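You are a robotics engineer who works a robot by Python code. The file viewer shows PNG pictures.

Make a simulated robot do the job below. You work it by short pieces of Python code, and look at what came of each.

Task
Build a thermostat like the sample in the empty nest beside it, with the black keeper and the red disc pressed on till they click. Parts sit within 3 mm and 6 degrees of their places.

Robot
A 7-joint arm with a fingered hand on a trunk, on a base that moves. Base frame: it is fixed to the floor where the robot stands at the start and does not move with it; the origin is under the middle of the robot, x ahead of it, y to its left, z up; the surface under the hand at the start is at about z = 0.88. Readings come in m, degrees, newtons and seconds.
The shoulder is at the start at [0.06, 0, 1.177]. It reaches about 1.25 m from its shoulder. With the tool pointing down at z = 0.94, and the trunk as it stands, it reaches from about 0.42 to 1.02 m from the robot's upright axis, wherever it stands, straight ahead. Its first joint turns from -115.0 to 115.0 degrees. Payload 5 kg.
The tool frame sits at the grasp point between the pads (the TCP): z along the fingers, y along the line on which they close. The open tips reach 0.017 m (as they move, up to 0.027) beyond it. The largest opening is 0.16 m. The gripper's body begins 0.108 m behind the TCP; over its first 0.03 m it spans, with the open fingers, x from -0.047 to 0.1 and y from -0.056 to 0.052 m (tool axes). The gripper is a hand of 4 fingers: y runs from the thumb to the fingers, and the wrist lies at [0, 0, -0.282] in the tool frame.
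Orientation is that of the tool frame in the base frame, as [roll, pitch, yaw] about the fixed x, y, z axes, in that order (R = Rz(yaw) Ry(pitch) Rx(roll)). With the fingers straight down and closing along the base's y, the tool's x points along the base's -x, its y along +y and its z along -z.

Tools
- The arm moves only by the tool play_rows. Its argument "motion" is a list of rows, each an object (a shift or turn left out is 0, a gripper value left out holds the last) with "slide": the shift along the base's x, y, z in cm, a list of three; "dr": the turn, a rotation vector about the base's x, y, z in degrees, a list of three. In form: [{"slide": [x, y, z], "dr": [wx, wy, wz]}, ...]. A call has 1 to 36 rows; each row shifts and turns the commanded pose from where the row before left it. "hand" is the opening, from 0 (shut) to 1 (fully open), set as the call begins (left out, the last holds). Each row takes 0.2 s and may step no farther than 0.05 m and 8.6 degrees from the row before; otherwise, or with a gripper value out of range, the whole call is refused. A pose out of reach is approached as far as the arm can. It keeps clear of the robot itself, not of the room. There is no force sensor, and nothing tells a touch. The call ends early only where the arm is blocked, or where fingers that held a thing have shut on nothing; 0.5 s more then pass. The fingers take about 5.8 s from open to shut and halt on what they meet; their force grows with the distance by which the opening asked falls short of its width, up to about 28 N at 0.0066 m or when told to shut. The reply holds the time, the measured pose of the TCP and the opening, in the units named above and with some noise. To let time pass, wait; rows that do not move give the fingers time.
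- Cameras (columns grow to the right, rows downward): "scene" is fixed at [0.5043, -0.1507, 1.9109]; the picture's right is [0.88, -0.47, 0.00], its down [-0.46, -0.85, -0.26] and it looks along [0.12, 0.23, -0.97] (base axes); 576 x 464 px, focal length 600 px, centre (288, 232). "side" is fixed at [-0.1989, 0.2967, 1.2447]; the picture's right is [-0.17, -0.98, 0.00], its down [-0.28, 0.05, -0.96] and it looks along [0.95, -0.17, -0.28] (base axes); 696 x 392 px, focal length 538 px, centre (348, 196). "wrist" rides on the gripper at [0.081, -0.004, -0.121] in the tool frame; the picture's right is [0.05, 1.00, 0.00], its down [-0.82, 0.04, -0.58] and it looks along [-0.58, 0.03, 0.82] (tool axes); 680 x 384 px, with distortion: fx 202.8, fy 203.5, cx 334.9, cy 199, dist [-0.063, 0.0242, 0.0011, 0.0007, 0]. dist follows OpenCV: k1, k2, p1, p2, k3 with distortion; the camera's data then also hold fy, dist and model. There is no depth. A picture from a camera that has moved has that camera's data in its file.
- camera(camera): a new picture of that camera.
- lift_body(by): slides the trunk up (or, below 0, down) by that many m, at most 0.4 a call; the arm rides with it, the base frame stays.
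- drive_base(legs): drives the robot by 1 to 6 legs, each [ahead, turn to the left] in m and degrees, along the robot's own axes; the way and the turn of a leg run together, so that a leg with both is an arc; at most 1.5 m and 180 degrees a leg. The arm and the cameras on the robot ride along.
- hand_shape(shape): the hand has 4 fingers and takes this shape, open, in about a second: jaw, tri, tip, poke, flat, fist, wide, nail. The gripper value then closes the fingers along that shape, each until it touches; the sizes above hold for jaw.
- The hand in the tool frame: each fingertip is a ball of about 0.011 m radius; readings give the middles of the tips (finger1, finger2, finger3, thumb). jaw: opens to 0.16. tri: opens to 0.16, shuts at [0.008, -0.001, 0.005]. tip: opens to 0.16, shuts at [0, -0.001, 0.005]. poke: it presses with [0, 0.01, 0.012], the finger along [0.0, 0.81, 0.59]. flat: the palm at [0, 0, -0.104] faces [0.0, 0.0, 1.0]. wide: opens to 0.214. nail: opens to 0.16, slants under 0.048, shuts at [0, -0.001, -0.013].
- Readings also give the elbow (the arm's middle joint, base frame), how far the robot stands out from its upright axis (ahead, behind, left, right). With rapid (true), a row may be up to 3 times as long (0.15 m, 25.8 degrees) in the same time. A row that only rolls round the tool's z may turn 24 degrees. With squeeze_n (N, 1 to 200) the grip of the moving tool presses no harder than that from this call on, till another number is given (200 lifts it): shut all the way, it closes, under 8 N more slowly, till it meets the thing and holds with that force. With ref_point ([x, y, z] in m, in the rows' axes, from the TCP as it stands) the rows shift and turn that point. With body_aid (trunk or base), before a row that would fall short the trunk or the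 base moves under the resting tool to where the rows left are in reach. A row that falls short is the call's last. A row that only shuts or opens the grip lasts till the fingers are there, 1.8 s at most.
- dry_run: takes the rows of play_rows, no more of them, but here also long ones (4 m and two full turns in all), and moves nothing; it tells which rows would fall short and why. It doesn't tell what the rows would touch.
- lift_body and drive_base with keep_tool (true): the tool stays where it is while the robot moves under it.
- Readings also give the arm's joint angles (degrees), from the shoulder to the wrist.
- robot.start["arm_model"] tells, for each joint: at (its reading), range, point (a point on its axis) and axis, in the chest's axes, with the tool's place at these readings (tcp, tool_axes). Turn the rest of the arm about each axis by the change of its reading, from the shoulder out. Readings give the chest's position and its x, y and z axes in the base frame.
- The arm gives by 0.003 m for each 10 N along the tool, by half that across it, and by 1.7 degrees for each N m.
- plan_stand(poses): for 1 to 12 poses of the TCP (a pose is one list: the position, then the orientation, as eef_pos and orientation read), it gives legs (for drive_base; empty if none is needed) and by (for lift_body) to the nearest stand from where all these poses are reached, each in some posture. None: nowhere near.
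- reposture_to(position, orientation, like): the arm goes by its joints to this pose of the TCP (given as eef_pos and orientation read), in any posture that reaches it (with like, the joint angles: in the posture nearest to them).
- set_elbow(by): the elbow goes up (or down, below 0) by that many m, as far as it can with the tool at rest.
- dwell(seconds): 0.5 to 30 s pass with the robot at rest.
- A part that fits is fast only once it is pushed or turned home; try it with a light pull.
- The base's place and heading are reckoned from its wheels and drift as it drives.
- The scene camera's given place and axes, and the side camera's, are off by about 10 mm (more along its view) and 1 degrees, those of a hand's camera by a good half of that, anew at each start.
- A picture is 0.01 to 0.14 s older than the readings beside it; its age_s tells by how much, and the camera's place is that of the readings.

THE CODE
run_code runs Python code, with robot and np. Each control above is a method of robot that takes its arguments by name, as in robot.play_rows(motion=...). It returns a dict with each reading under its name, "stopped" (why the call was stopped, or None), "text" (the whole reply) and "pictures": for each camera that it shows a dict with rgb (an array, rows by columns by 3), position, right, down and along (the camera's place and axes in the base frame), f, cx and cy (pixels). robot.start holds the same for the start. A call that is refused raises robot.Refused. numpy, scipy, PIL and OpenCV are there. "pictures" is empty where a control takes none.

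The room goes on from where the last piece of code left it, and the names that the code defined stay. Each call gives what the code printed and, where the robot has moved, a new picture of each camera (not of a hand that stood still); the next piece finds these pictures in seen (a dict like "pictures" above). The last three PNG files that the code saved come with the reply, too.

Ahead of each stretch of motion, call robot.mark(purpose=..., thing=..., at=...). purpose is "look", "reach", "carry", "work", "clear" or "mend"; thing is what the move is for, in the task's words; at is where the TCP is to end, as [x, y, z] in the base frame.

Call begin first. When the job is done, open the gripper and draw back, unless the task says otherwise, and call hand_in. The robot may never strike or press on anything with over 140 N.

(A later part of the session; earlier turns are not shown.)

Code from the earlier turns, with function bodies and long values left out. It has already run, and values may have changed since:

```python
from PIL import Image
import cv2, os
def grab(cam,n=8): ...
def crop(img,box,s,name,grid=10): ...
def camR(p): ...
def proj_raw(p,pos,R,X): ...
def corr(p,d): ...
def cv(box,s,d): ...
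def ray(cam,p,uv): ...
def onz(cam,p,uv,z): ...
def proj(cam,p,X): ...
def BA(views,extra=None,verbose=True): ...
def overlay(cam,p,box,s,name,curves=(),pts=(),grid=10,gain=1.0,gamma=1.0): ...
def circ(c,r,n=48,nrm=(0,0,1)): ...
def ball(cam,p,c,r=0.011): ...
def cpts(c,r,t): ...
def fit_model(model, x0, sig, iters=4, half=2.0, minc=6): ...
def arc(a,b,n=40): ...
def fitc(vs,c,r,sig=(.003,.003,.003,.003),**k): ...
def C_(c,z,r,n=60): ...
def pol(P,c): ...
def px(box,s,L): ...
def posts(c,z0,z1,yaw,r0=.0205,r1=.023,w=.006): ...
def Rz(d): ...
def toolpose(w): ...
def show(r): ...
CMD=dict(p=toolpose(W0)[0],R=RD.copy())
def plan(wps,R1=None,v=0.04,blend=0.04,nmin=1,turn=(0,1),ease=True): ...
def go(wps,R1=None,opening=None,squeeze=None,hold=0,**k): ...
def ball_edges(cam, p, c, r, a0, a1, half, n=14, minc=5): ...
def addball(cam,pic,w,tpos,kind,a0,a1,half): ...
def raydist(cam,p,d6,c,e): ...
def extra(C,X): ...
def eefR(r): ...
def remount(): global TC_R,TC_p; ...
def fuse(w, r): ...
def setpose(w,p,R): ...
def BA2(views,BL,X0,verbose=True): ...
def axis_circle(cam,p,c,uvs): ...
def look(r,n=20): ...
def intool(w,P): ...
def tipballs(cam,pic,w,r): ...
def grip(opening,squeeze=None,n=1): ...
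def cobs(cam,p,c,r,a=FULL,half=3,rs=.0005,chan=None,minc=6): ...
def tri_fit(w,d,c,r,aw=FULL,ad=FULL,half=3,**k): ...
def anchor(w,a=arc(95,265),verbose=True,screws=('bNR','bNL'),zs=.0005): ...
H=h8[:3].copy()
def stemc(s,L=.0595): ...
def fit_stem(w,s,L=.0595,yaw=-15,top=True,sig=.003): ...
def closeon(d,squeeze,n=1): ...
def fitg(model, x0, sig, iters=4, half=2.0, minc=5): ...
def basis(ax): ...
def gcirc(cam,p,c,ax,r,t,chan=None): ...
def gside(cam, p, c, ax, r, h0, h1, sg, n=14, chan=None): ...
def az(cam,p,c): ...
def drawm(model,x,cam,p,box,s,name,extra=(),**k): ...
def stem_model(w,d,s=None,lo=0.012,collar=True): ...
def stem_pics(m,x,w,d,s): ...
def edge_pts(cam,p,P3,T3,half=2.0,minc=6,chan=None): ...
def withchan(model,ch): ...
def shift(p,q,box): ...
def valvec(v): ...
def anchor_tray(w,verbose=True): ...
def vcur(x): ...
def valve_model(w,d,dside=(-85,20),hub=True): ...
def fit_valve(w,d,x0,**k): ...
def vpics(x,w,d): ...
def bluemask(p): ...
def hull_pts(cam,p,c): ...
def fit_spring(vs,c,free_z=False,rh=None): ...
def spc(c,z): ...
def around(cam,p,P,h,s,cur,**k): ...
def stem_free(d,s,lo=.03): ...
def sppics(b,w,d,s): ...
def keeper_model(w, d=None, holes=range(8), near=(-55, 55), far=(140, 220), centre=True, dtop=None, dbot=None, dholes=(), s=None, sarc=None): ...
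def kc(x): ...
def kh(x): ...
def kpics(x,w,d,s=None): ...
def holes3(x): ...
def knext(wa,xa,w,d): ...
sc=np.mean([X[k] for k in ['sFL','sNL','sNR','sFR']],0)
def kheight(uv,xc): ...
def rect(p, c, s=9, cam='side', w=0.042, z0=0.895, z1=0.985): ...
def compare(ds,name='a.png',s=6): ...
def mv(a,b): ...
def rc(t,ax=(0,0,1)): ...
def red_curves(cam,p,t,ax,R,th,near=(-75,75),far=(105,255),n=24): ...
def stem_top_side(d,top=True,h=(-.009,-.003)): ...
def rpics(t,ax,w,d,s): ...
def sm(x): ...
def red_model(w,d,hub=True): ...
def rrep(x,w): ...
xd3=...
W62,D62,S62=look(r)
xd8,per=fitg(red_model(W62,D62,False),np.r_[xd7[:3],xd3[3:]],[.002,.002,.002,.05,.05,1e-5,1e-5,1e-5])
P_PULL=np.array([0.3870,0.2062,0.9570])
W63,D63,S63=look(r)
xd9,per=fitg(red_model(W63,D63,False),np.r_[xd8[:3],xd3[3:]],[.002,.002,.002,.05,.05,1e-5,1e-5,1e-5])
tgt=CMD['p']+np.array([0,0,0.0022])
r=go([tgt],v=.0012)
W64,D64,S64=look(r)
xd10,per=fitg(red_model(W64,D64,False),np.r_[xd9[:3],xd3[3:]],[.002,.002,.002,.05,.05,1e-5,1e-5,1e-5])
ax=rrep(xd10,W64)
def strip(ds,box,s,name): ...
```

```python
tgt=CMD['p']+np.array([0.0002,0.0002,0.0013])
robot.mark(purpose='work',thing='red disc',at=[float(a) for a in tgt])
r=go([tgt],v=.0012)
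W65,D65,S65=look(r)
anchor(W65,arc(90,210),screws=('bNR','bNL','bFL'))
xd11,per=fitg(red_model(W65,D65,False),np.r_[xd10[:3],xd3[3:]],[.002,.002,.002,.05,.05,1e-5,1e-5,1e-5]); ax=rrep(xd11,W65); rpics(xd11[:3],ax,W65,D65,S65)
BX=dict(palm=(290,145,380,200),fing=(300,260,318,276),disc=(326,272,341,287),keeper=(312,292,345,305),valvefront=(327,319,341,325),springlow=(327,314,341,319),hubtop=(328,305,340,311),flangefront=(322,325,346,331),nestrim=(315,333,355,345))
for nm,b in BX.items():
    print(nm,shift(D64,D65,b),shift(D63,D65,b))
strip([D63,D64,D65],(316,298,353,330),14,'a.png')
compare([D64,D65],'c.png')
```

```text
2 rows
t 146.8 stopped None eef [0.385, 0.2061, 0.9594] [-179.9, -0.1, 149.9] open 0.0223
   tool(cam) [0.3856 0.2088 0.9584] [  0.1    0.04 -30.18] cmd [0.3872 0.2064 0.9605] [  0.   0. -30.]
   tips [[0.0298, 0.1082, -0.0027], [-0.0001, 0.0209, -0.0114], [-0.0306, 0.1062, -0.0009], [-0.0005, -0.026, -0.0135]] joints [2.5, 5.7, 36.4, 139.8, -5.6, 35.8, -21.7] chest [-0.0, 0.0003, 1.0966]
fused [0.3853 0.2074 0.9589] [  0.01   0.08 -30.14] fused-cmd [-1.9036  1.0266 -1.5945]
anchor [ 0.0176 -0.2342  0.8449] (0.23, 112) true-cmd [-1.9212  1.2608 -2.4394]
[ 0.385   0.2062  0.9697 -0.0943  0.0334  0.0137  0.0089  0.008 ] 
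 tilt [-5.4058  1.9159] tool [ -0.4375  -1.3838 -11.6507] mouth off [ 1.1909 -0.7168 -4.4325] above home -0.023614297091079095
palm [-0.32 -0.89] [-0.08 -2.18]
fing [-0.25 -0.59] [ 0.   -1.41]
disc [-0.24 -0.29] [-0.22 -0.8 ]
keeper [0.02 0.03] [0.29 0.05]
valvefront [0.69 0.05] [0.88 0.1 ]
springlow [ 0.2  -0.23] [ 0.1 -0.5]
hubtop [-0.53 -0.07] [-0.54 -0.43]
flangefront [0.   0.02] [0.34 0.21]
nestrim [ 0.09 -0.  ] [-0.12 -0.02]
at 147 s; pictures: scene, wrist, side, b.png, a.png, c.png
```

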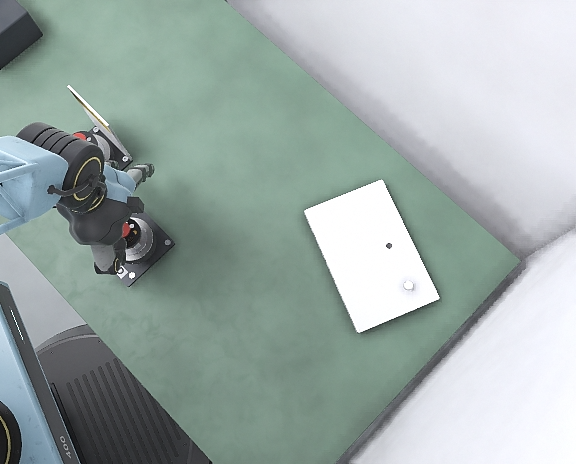

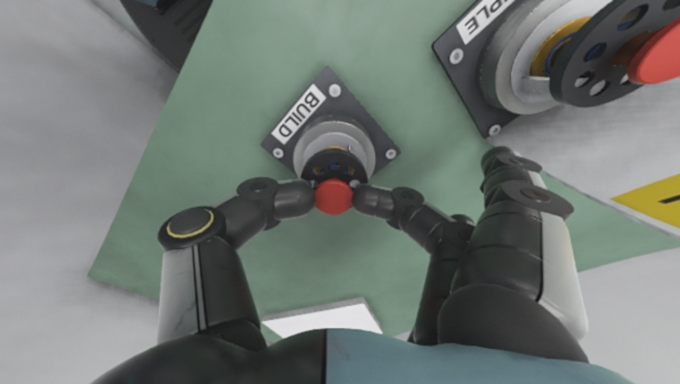

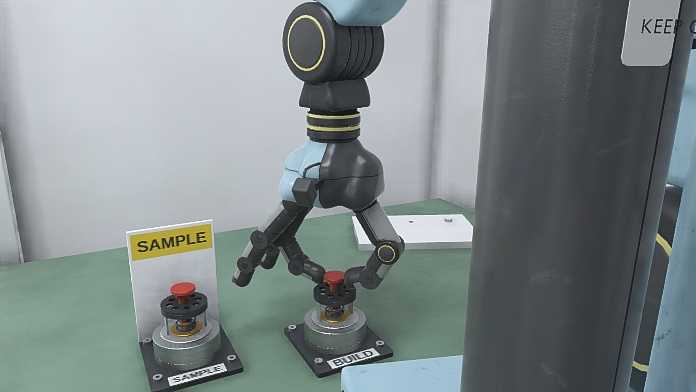

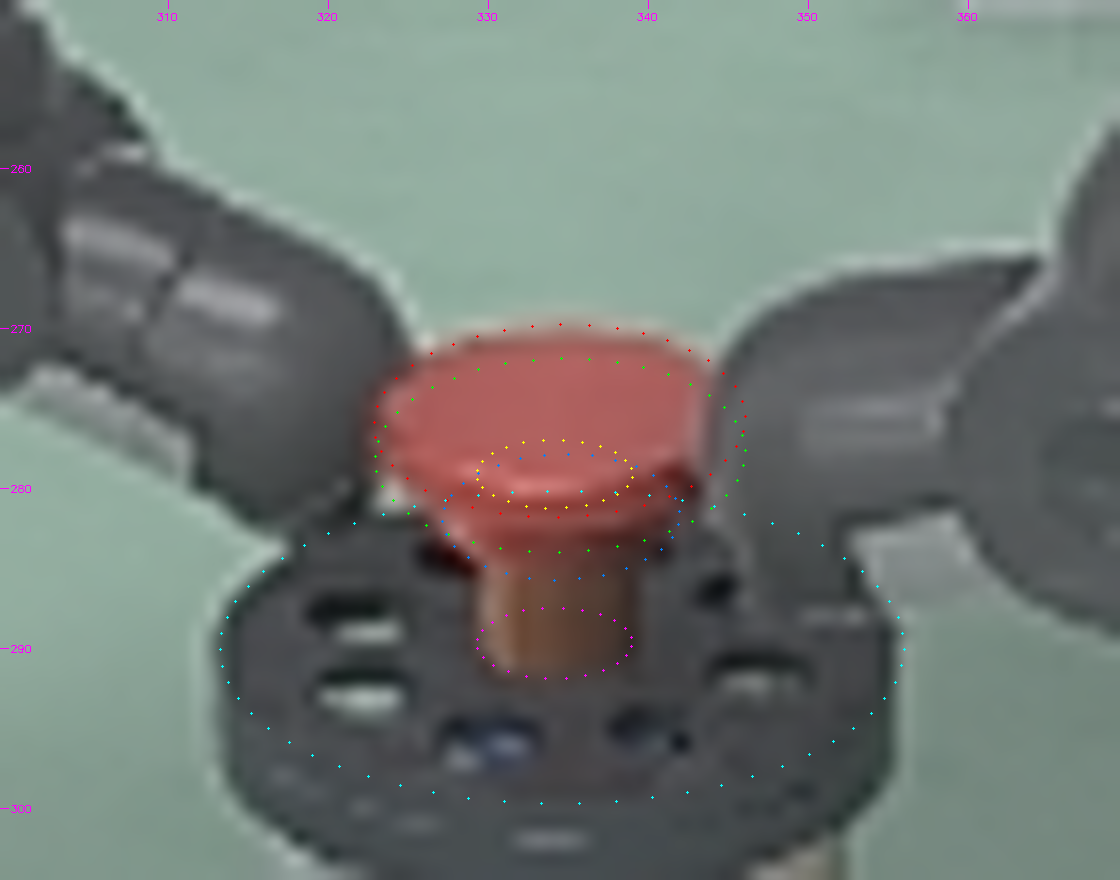

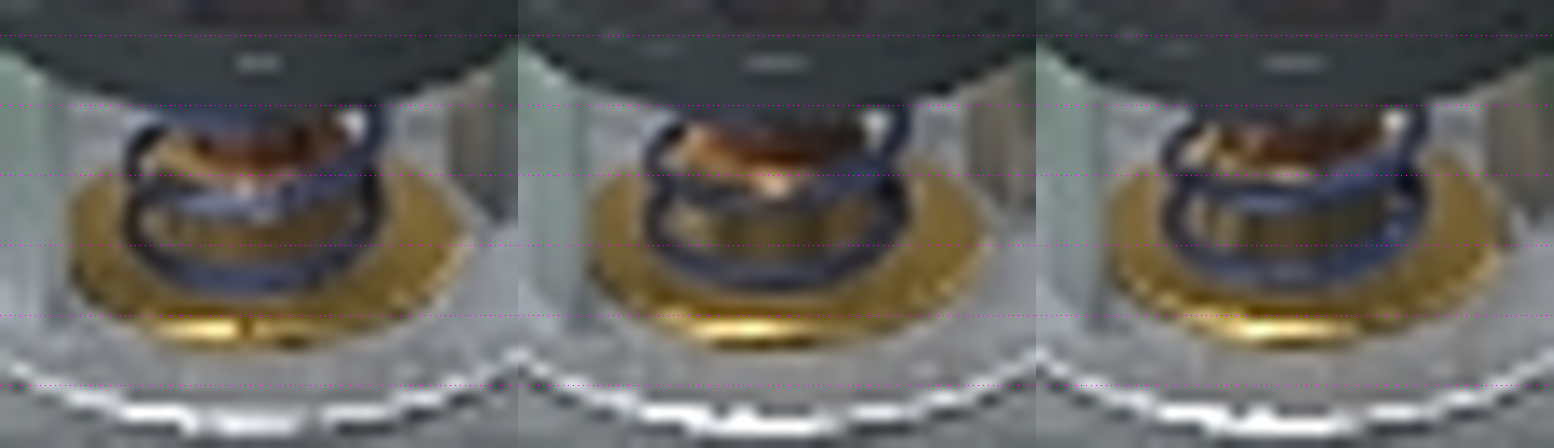

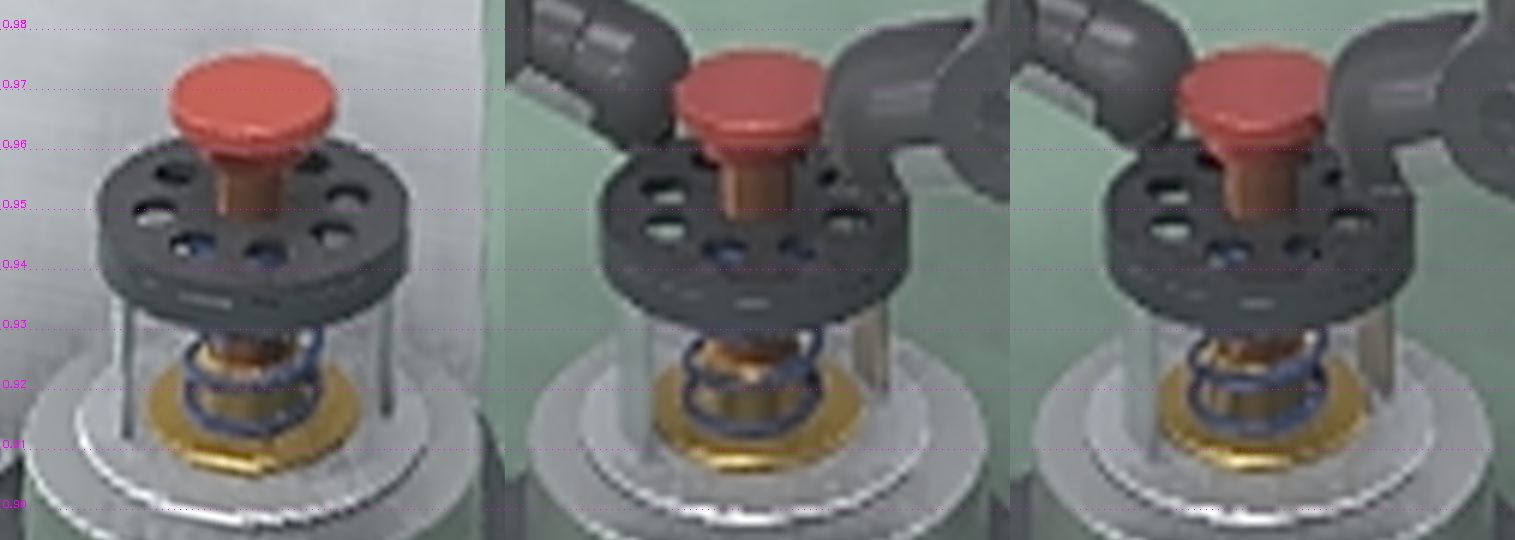

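```python
P_END=np.array([0.42,0.15,1.09])
robot.mark(purpose='clear',thing='red disc',at=[float(a) for a in P_END])
r=grip(0.038)
W66,D66,S66=look(r)
anchor(W66,arc(90,210),screws=('bNR','bNL','bFL'))
xd12,per=fitg(red_model(W66,D66,False),np.r_[xd9[:3],xd3[3:]],[.002,.002,.002,.05,.05,1e-5,1e-5,1e-5]); ax=rrep(xd12,W66); rpics(xd12[:3],ax,W66,D66,S66)
for nm,b in BX.items():
    if nm not in('palm','fing'): print(nm,shift(D65,D66,b),shift(D62,D66,b))
strip([D62,D65,D66],(316,298,353,330),14,'a.png')
compare([D62,D66],'c.png')
```

```text
t 148.5 stopped None eef [0.385, 0.2062, 0.9599] [-179.9, -0.1, 149.9] open 0.0382
   tool(cam) [0.3856 0.2088 0.9589] [  0.11   0.04 -30.19] cmd [0.3872 0.2064 0.9605] [  0.   0. -30.]
   tips [[0.03, 0.1174, -0.0074], [0.0003, 0.03, -0.0115], [-0.0304, 0.1222, -0.0119], [0.0006, -0.0322, -0.0138]] joints [2.6, 5.6, 36.4, 139.8, -5.5, 35.8, -21.7] chest [-0.0, 0.0002, 1.0967]
fused [0.3853 0.2075 0.9594] [  0.02   0.08 -30.14] fused-cmd [-1.8974  1.0863 -1.0938]
anchor [ 0.0178 -0.2242  0.6691] (0.24, 111) true-cmd [-1.9152  1.3106 -1.7629]
[ 0.3851  0.2067  0.9685 -0.0903  0.0268  0.0137  0.0089  0.008 ] 
 tilt [-5.1749  1.5372] tool [-0.3178 -0.9994 -9.7455] mouth off [ 1.2482 -0.2168 -5.6662] above home -1.2524082111979862
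disc [-0.15  0.93] [ 0.06 -0.1 ]
keeper [-0.08 -0.  ] [ 0.31 -0.  ]
valvefront [-0.62  0.08] [ 0.16 -0.01]
springlow [0.75 0.45] [0.19 0.02]
hubtop [0.61 0.29] [ 0.61 -0.19]
flangefront [-0.01 -0.  ] [0.36 0.22]
nestrim [0. 0.] [-0.22 -0.03]
at 149 s; pictures: scene, wrist, side, b.png, a.png, c.png
```

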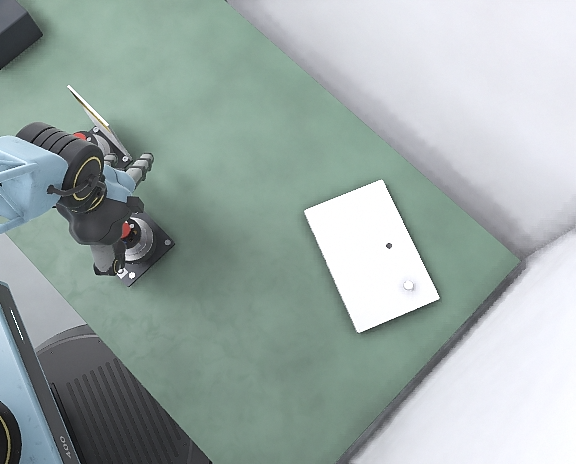

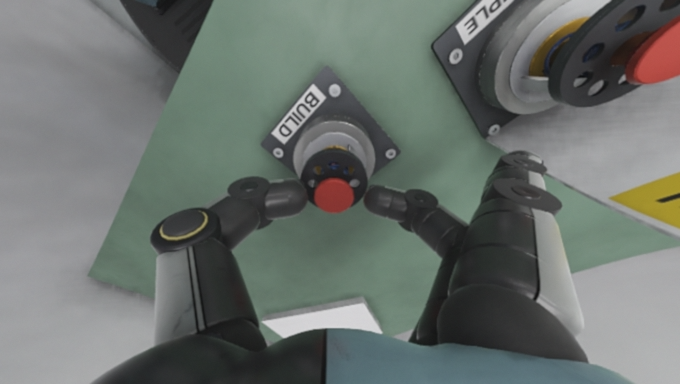

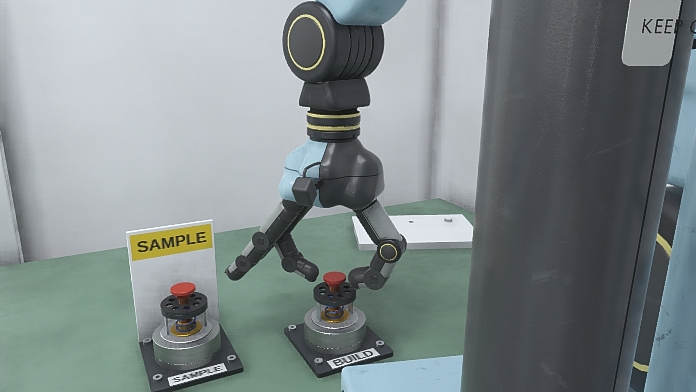

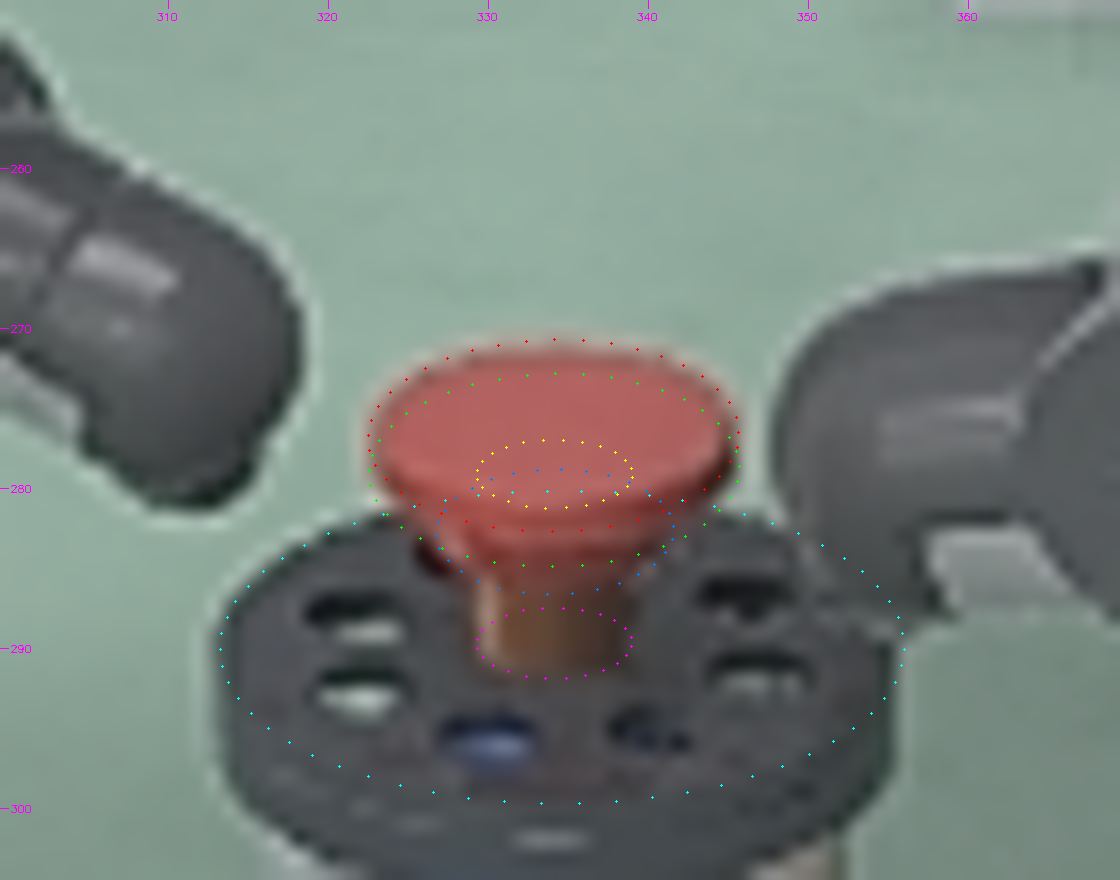

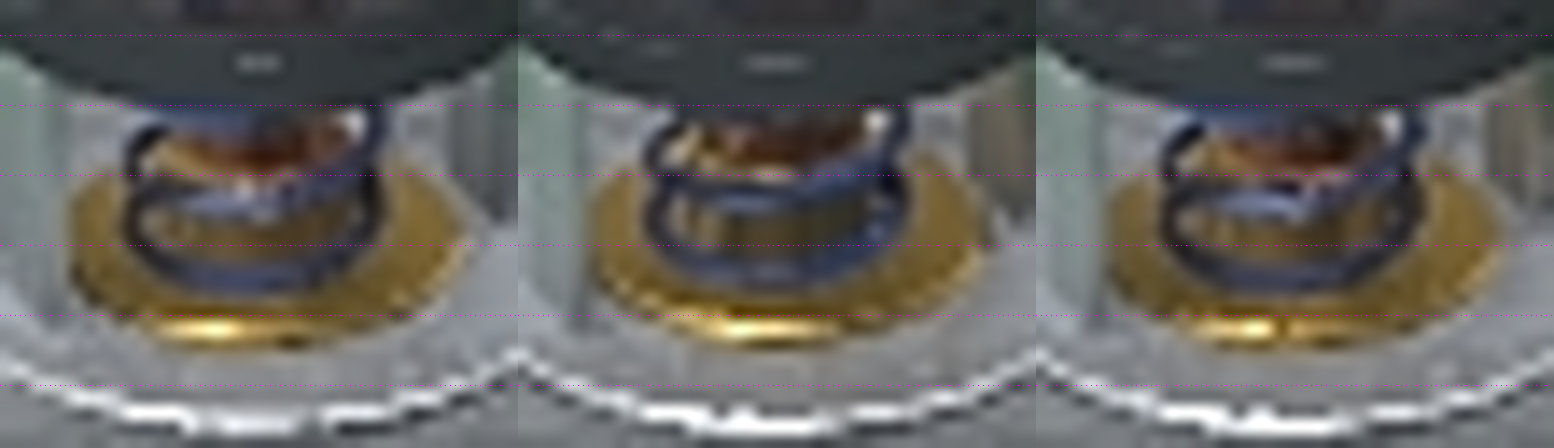

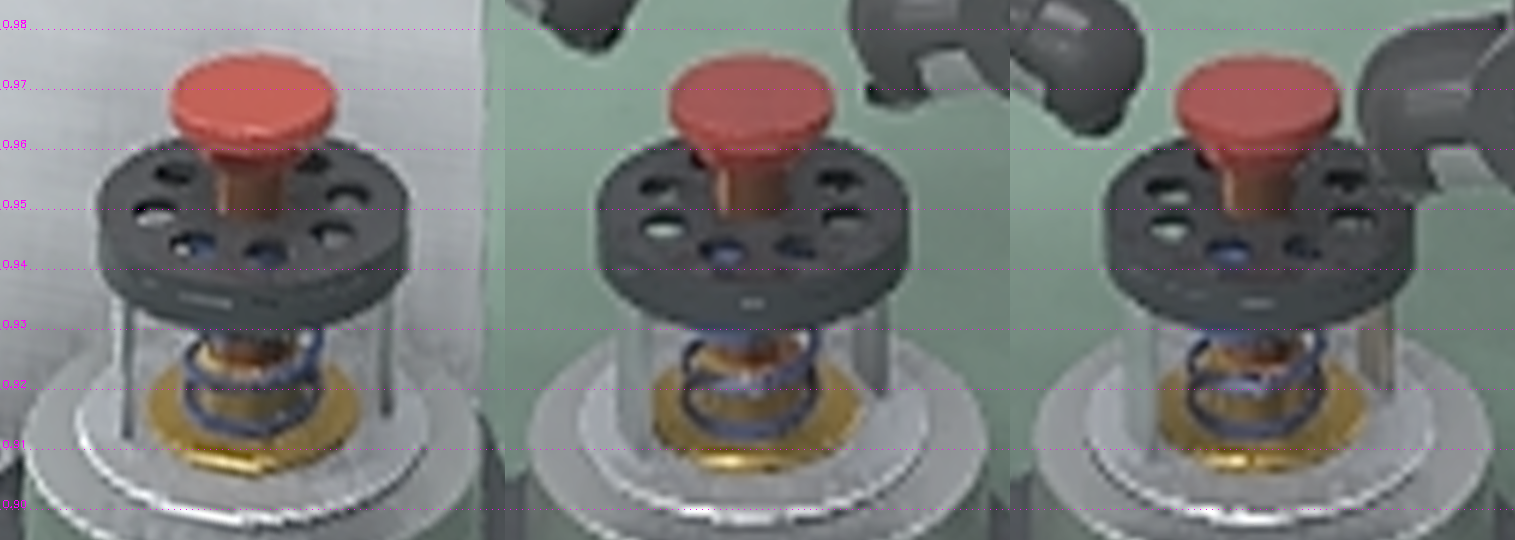

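```python
P_END=np.array([0.45,0.13,1.08])
wps=[CMD['p']+np.array([0,0,0.07]),P_END]
rows=plan(wps,v=.022,blend=.035)
dr=robot.dry_run(motion=rows); print(dr['text'][:400])
robot.mark(purpose='clear',thing='red disc',at=[float(a) for a in P_END])
r=go(wps,v=.022,blend=.035,opening=0.085,squeeze=200)
W67,D67,S67=look(r)
for nm,b in BX.items():
    if nm not in('palm','fing'): print(nm,shift(D66,D67,b))
compare([D67],'c.png',s=9)
strip([S67],(40,70,200,300),5,'a.png')
```

```text
every row is in reach
fingertips at the last pose, as now bent (base frame): [[0.482, 0.247, 1.087], [0.464, 0.157, 1.091], [0.536, 0.221, 1.091], [0.433, 0.103, 1.094]]
12 rows
t 151.4 stopped None eef [0.451, 0.1308, 1.0794] [-179.9, -0.2, 149.9] open 0.0856
   tool(cam) [0.4498 0.1326 1.0785] [  0.02   0.08 -30.09] cmd [0.45 0.13 1.08] [  0.   0. -30.]
   tips [[0.0296, 0.1251, -0.0145], [-0.0007, 0.0532, 0.006], [-0.0303, 0.1247, -0.0144], [0.0007, -0.0549, 0.0051]] joints [9.8, -3.8, 27.3, 129.4, 2.3, 54.1, -43.8] chest [0.0002, 0.0002, 1.0966]
fused [0.4504 0.1317 1.0789] [ -0.01   0.15 -30.09] fused-cmd [ 0.4165  1.7171 -1.0594]
disc [ 0.11 -0.25]
keeper [0.01 0.07]
valvefront [0.22 0.05]
springlow [-0.03 -0.05]
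hubtop [ 0.05 -0.05]
flangefront [-0.   -0.01]
nestrim [0.61 0.2 ]
at 151 s; pictures: scene, wrist, side, c.png, a.png
```

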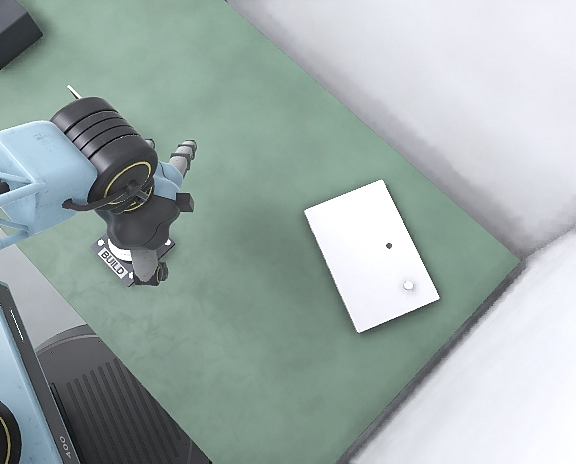

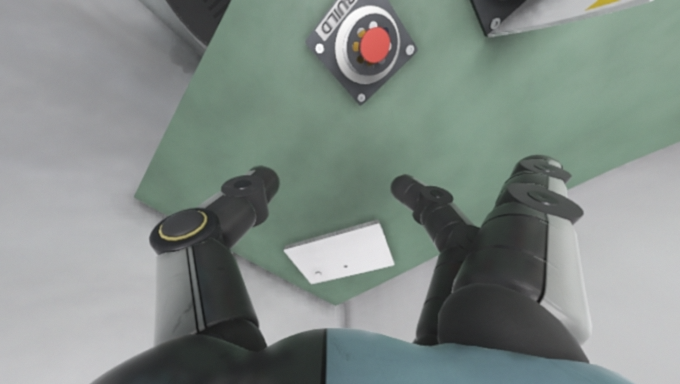

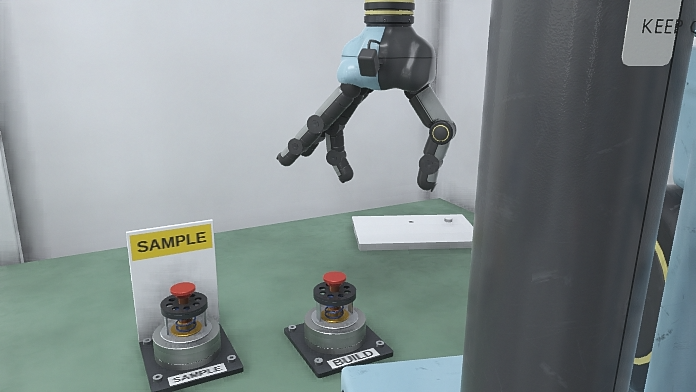

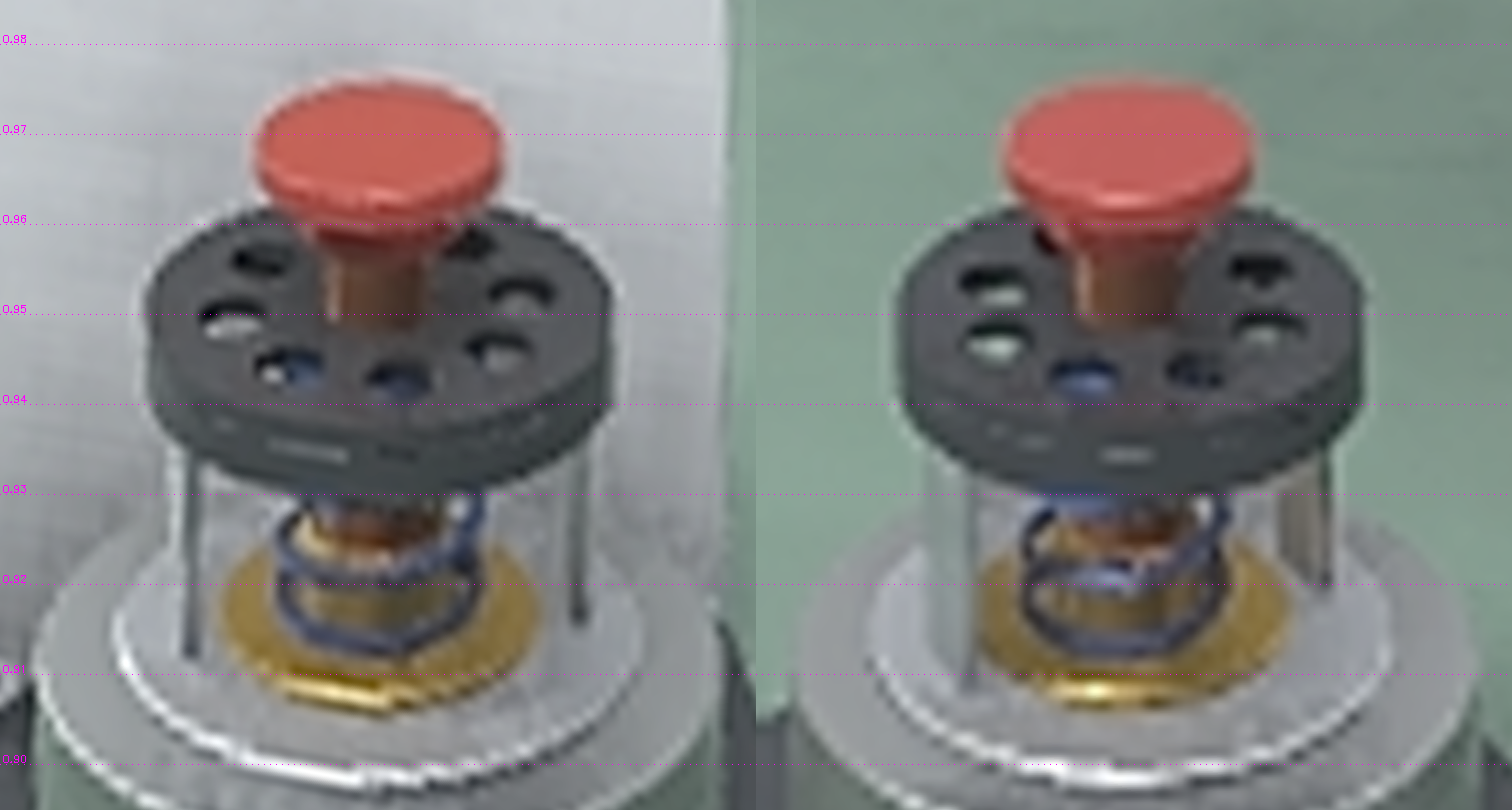

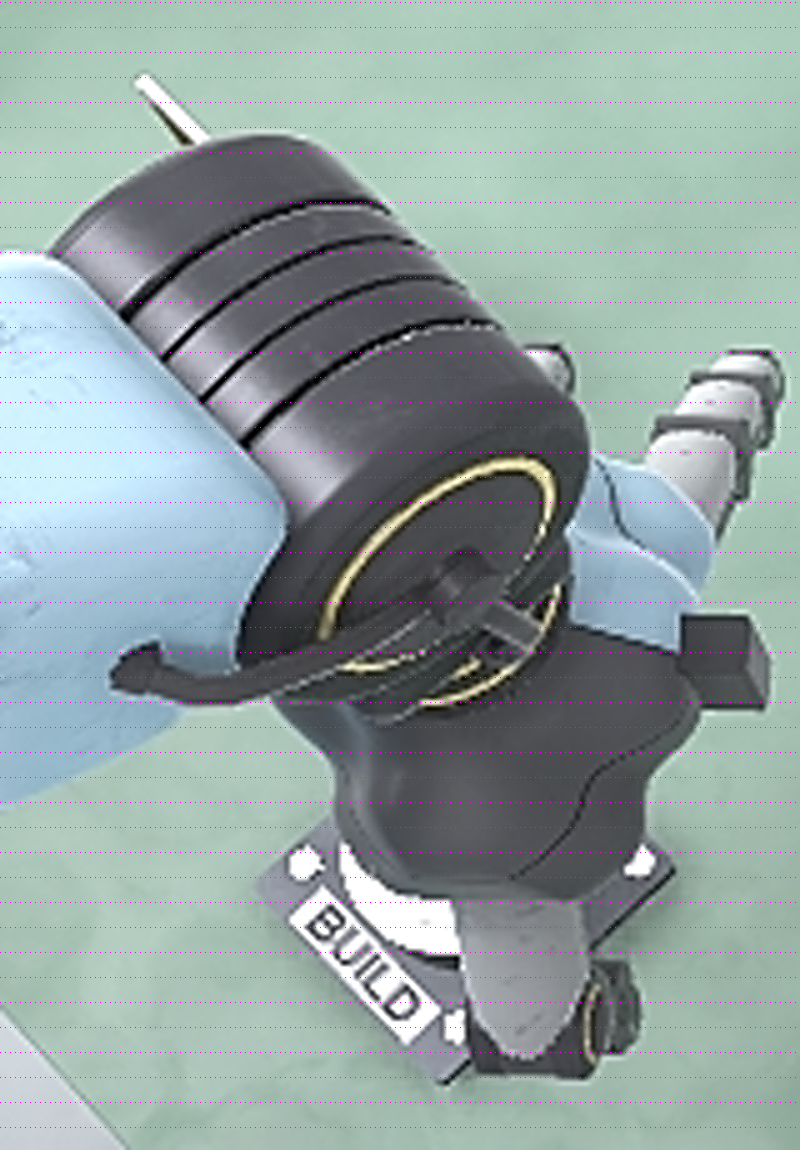

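```python
D0=robot.start['pictures']['side']; S0=robot.start['pictures']['scene']
print('sample',shift(D0,D67,(155,280,215,345)),'sign',shift(D0,D67,(125,218,218,262)),'tray',shift(S0,S67,(300,200,325,225)))
# heading of posts from their feet in the rectified pictures (9 px/mm)
for nm,c,(l,rr) in (('sample',sc,((191,660),(578,628))),('build',H,((968,692),(1322,595)))):
    v=np.array([c[0],c[1],0.916])-np.array(D0['position']); el=np.arctan2(-v[2],np.hypot(*v[:2])); a=np.degrees(np.arctan2(v[1],v[0]))
    print(nm,'posts heading',round(a+90+np.degrees(np.arctan2((l[1]-rr[1])/np.tan(el),rr[0]-l[0])),1))
def plain(ds,box,s,name):
    x0,y0,x1,y1=box
    Image.fromarray(np.hstack([cv2.resize(np.clip(d['rgb'][y0:y1,x0:x1],0,255).astype(np.uint8),None,fx=s,fy=s,interpolation=cv2.INTER_CUBIC) for d in ds])).save(name)
plain([S0,S67],(295,170,450,340),4,'a.png')
plain([W67],(295,0,430,110),8,'b.png')
plain([D67],(120,210,410,392),5,'c.png')
```

```text
sample [ 0.   -0.01] sign [-0. -0.] tray [ 0.37 -0.08]
sample posts heading 106.9
build posts heading 107.4
at 151 s; pictures: a.png, b.png, c.png
```

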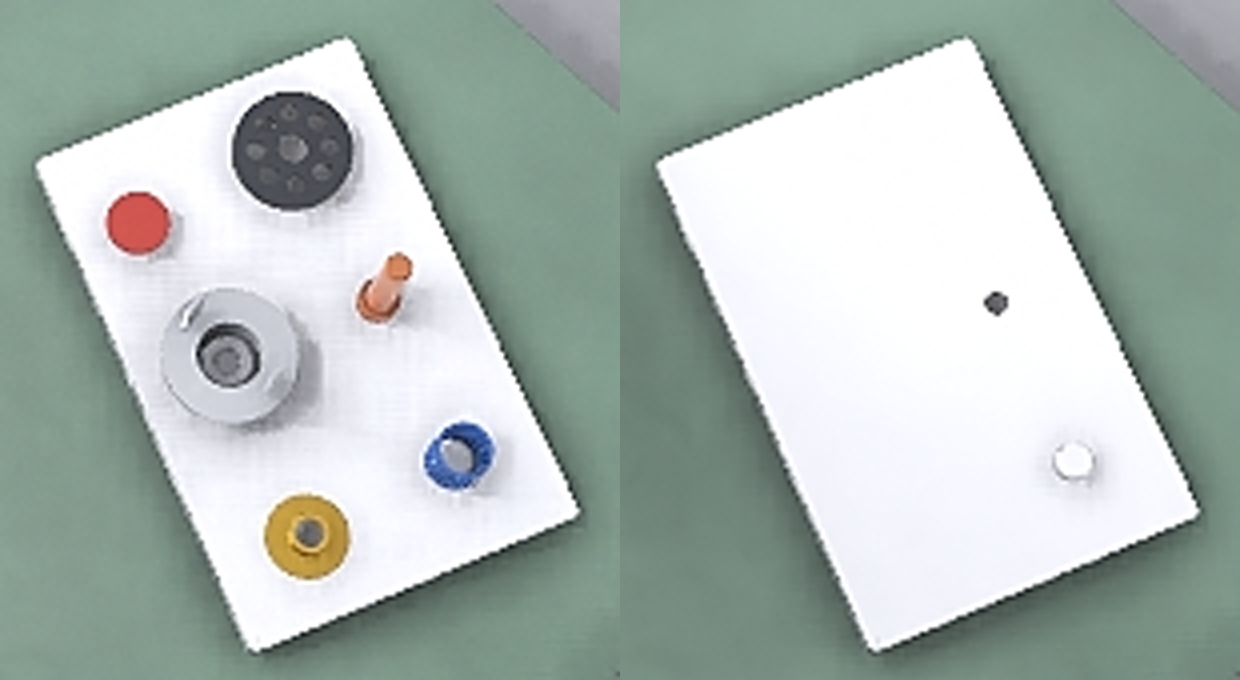

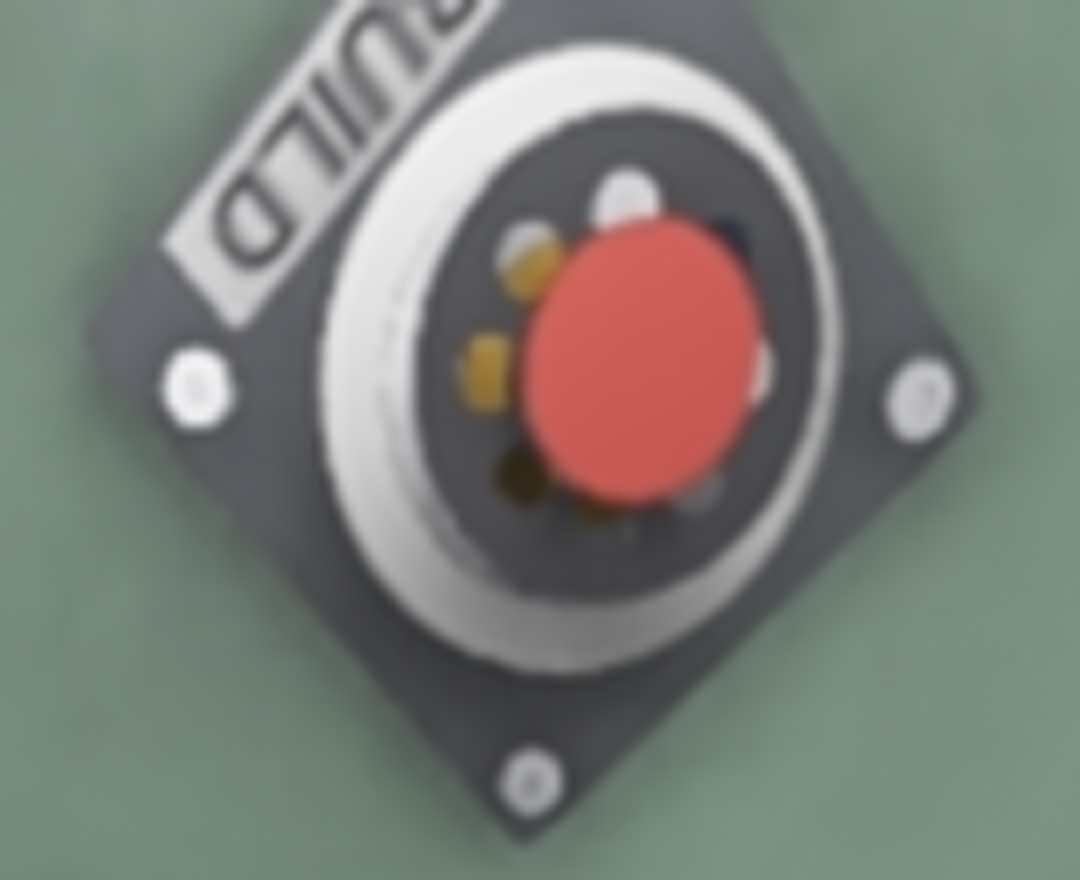

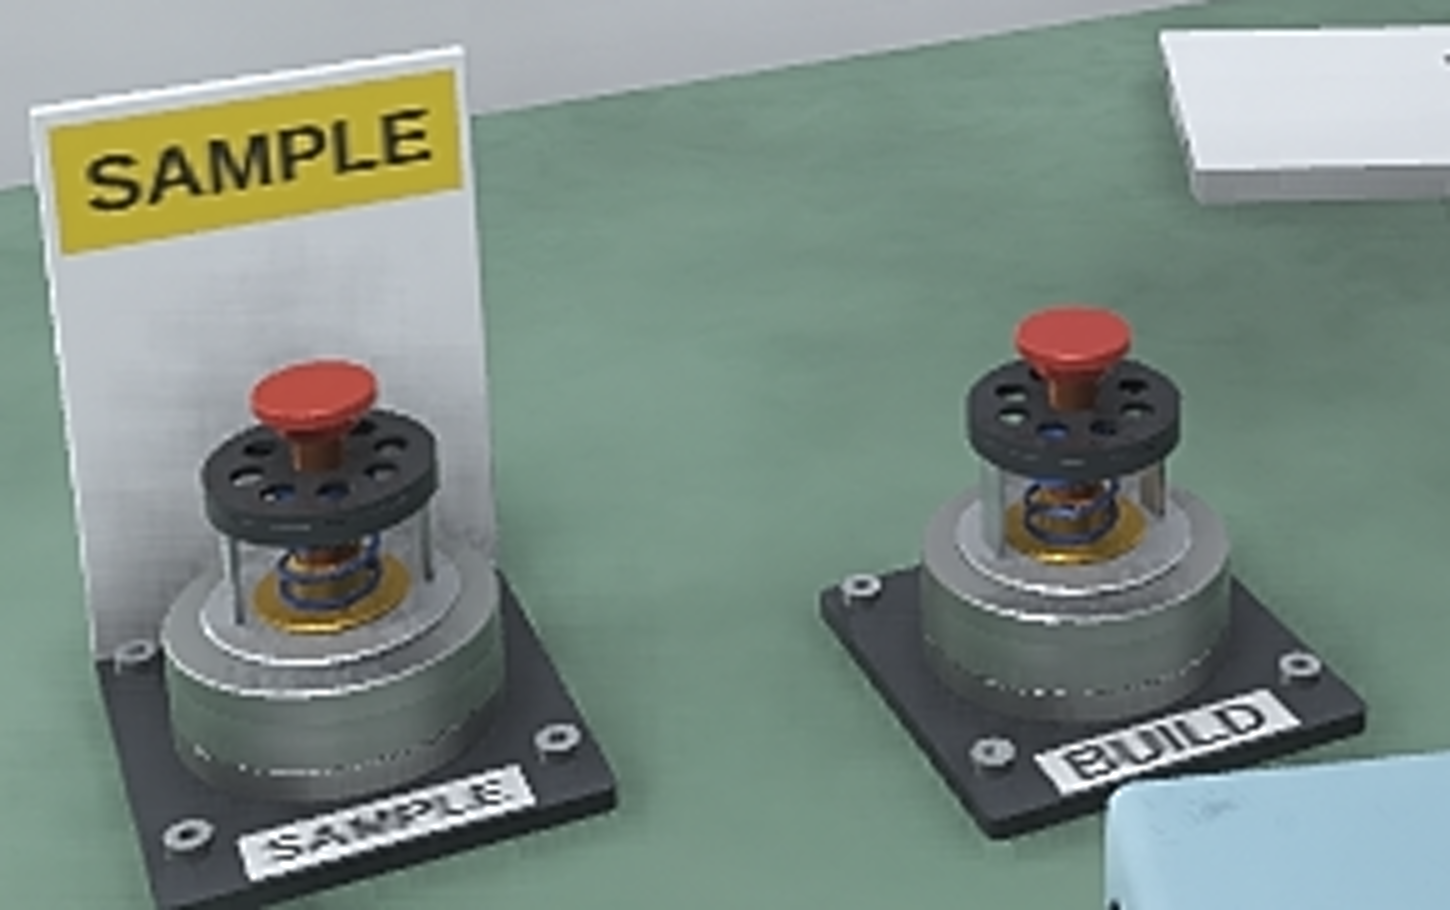

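Request:
hand_in()

```text
Handed in.
```

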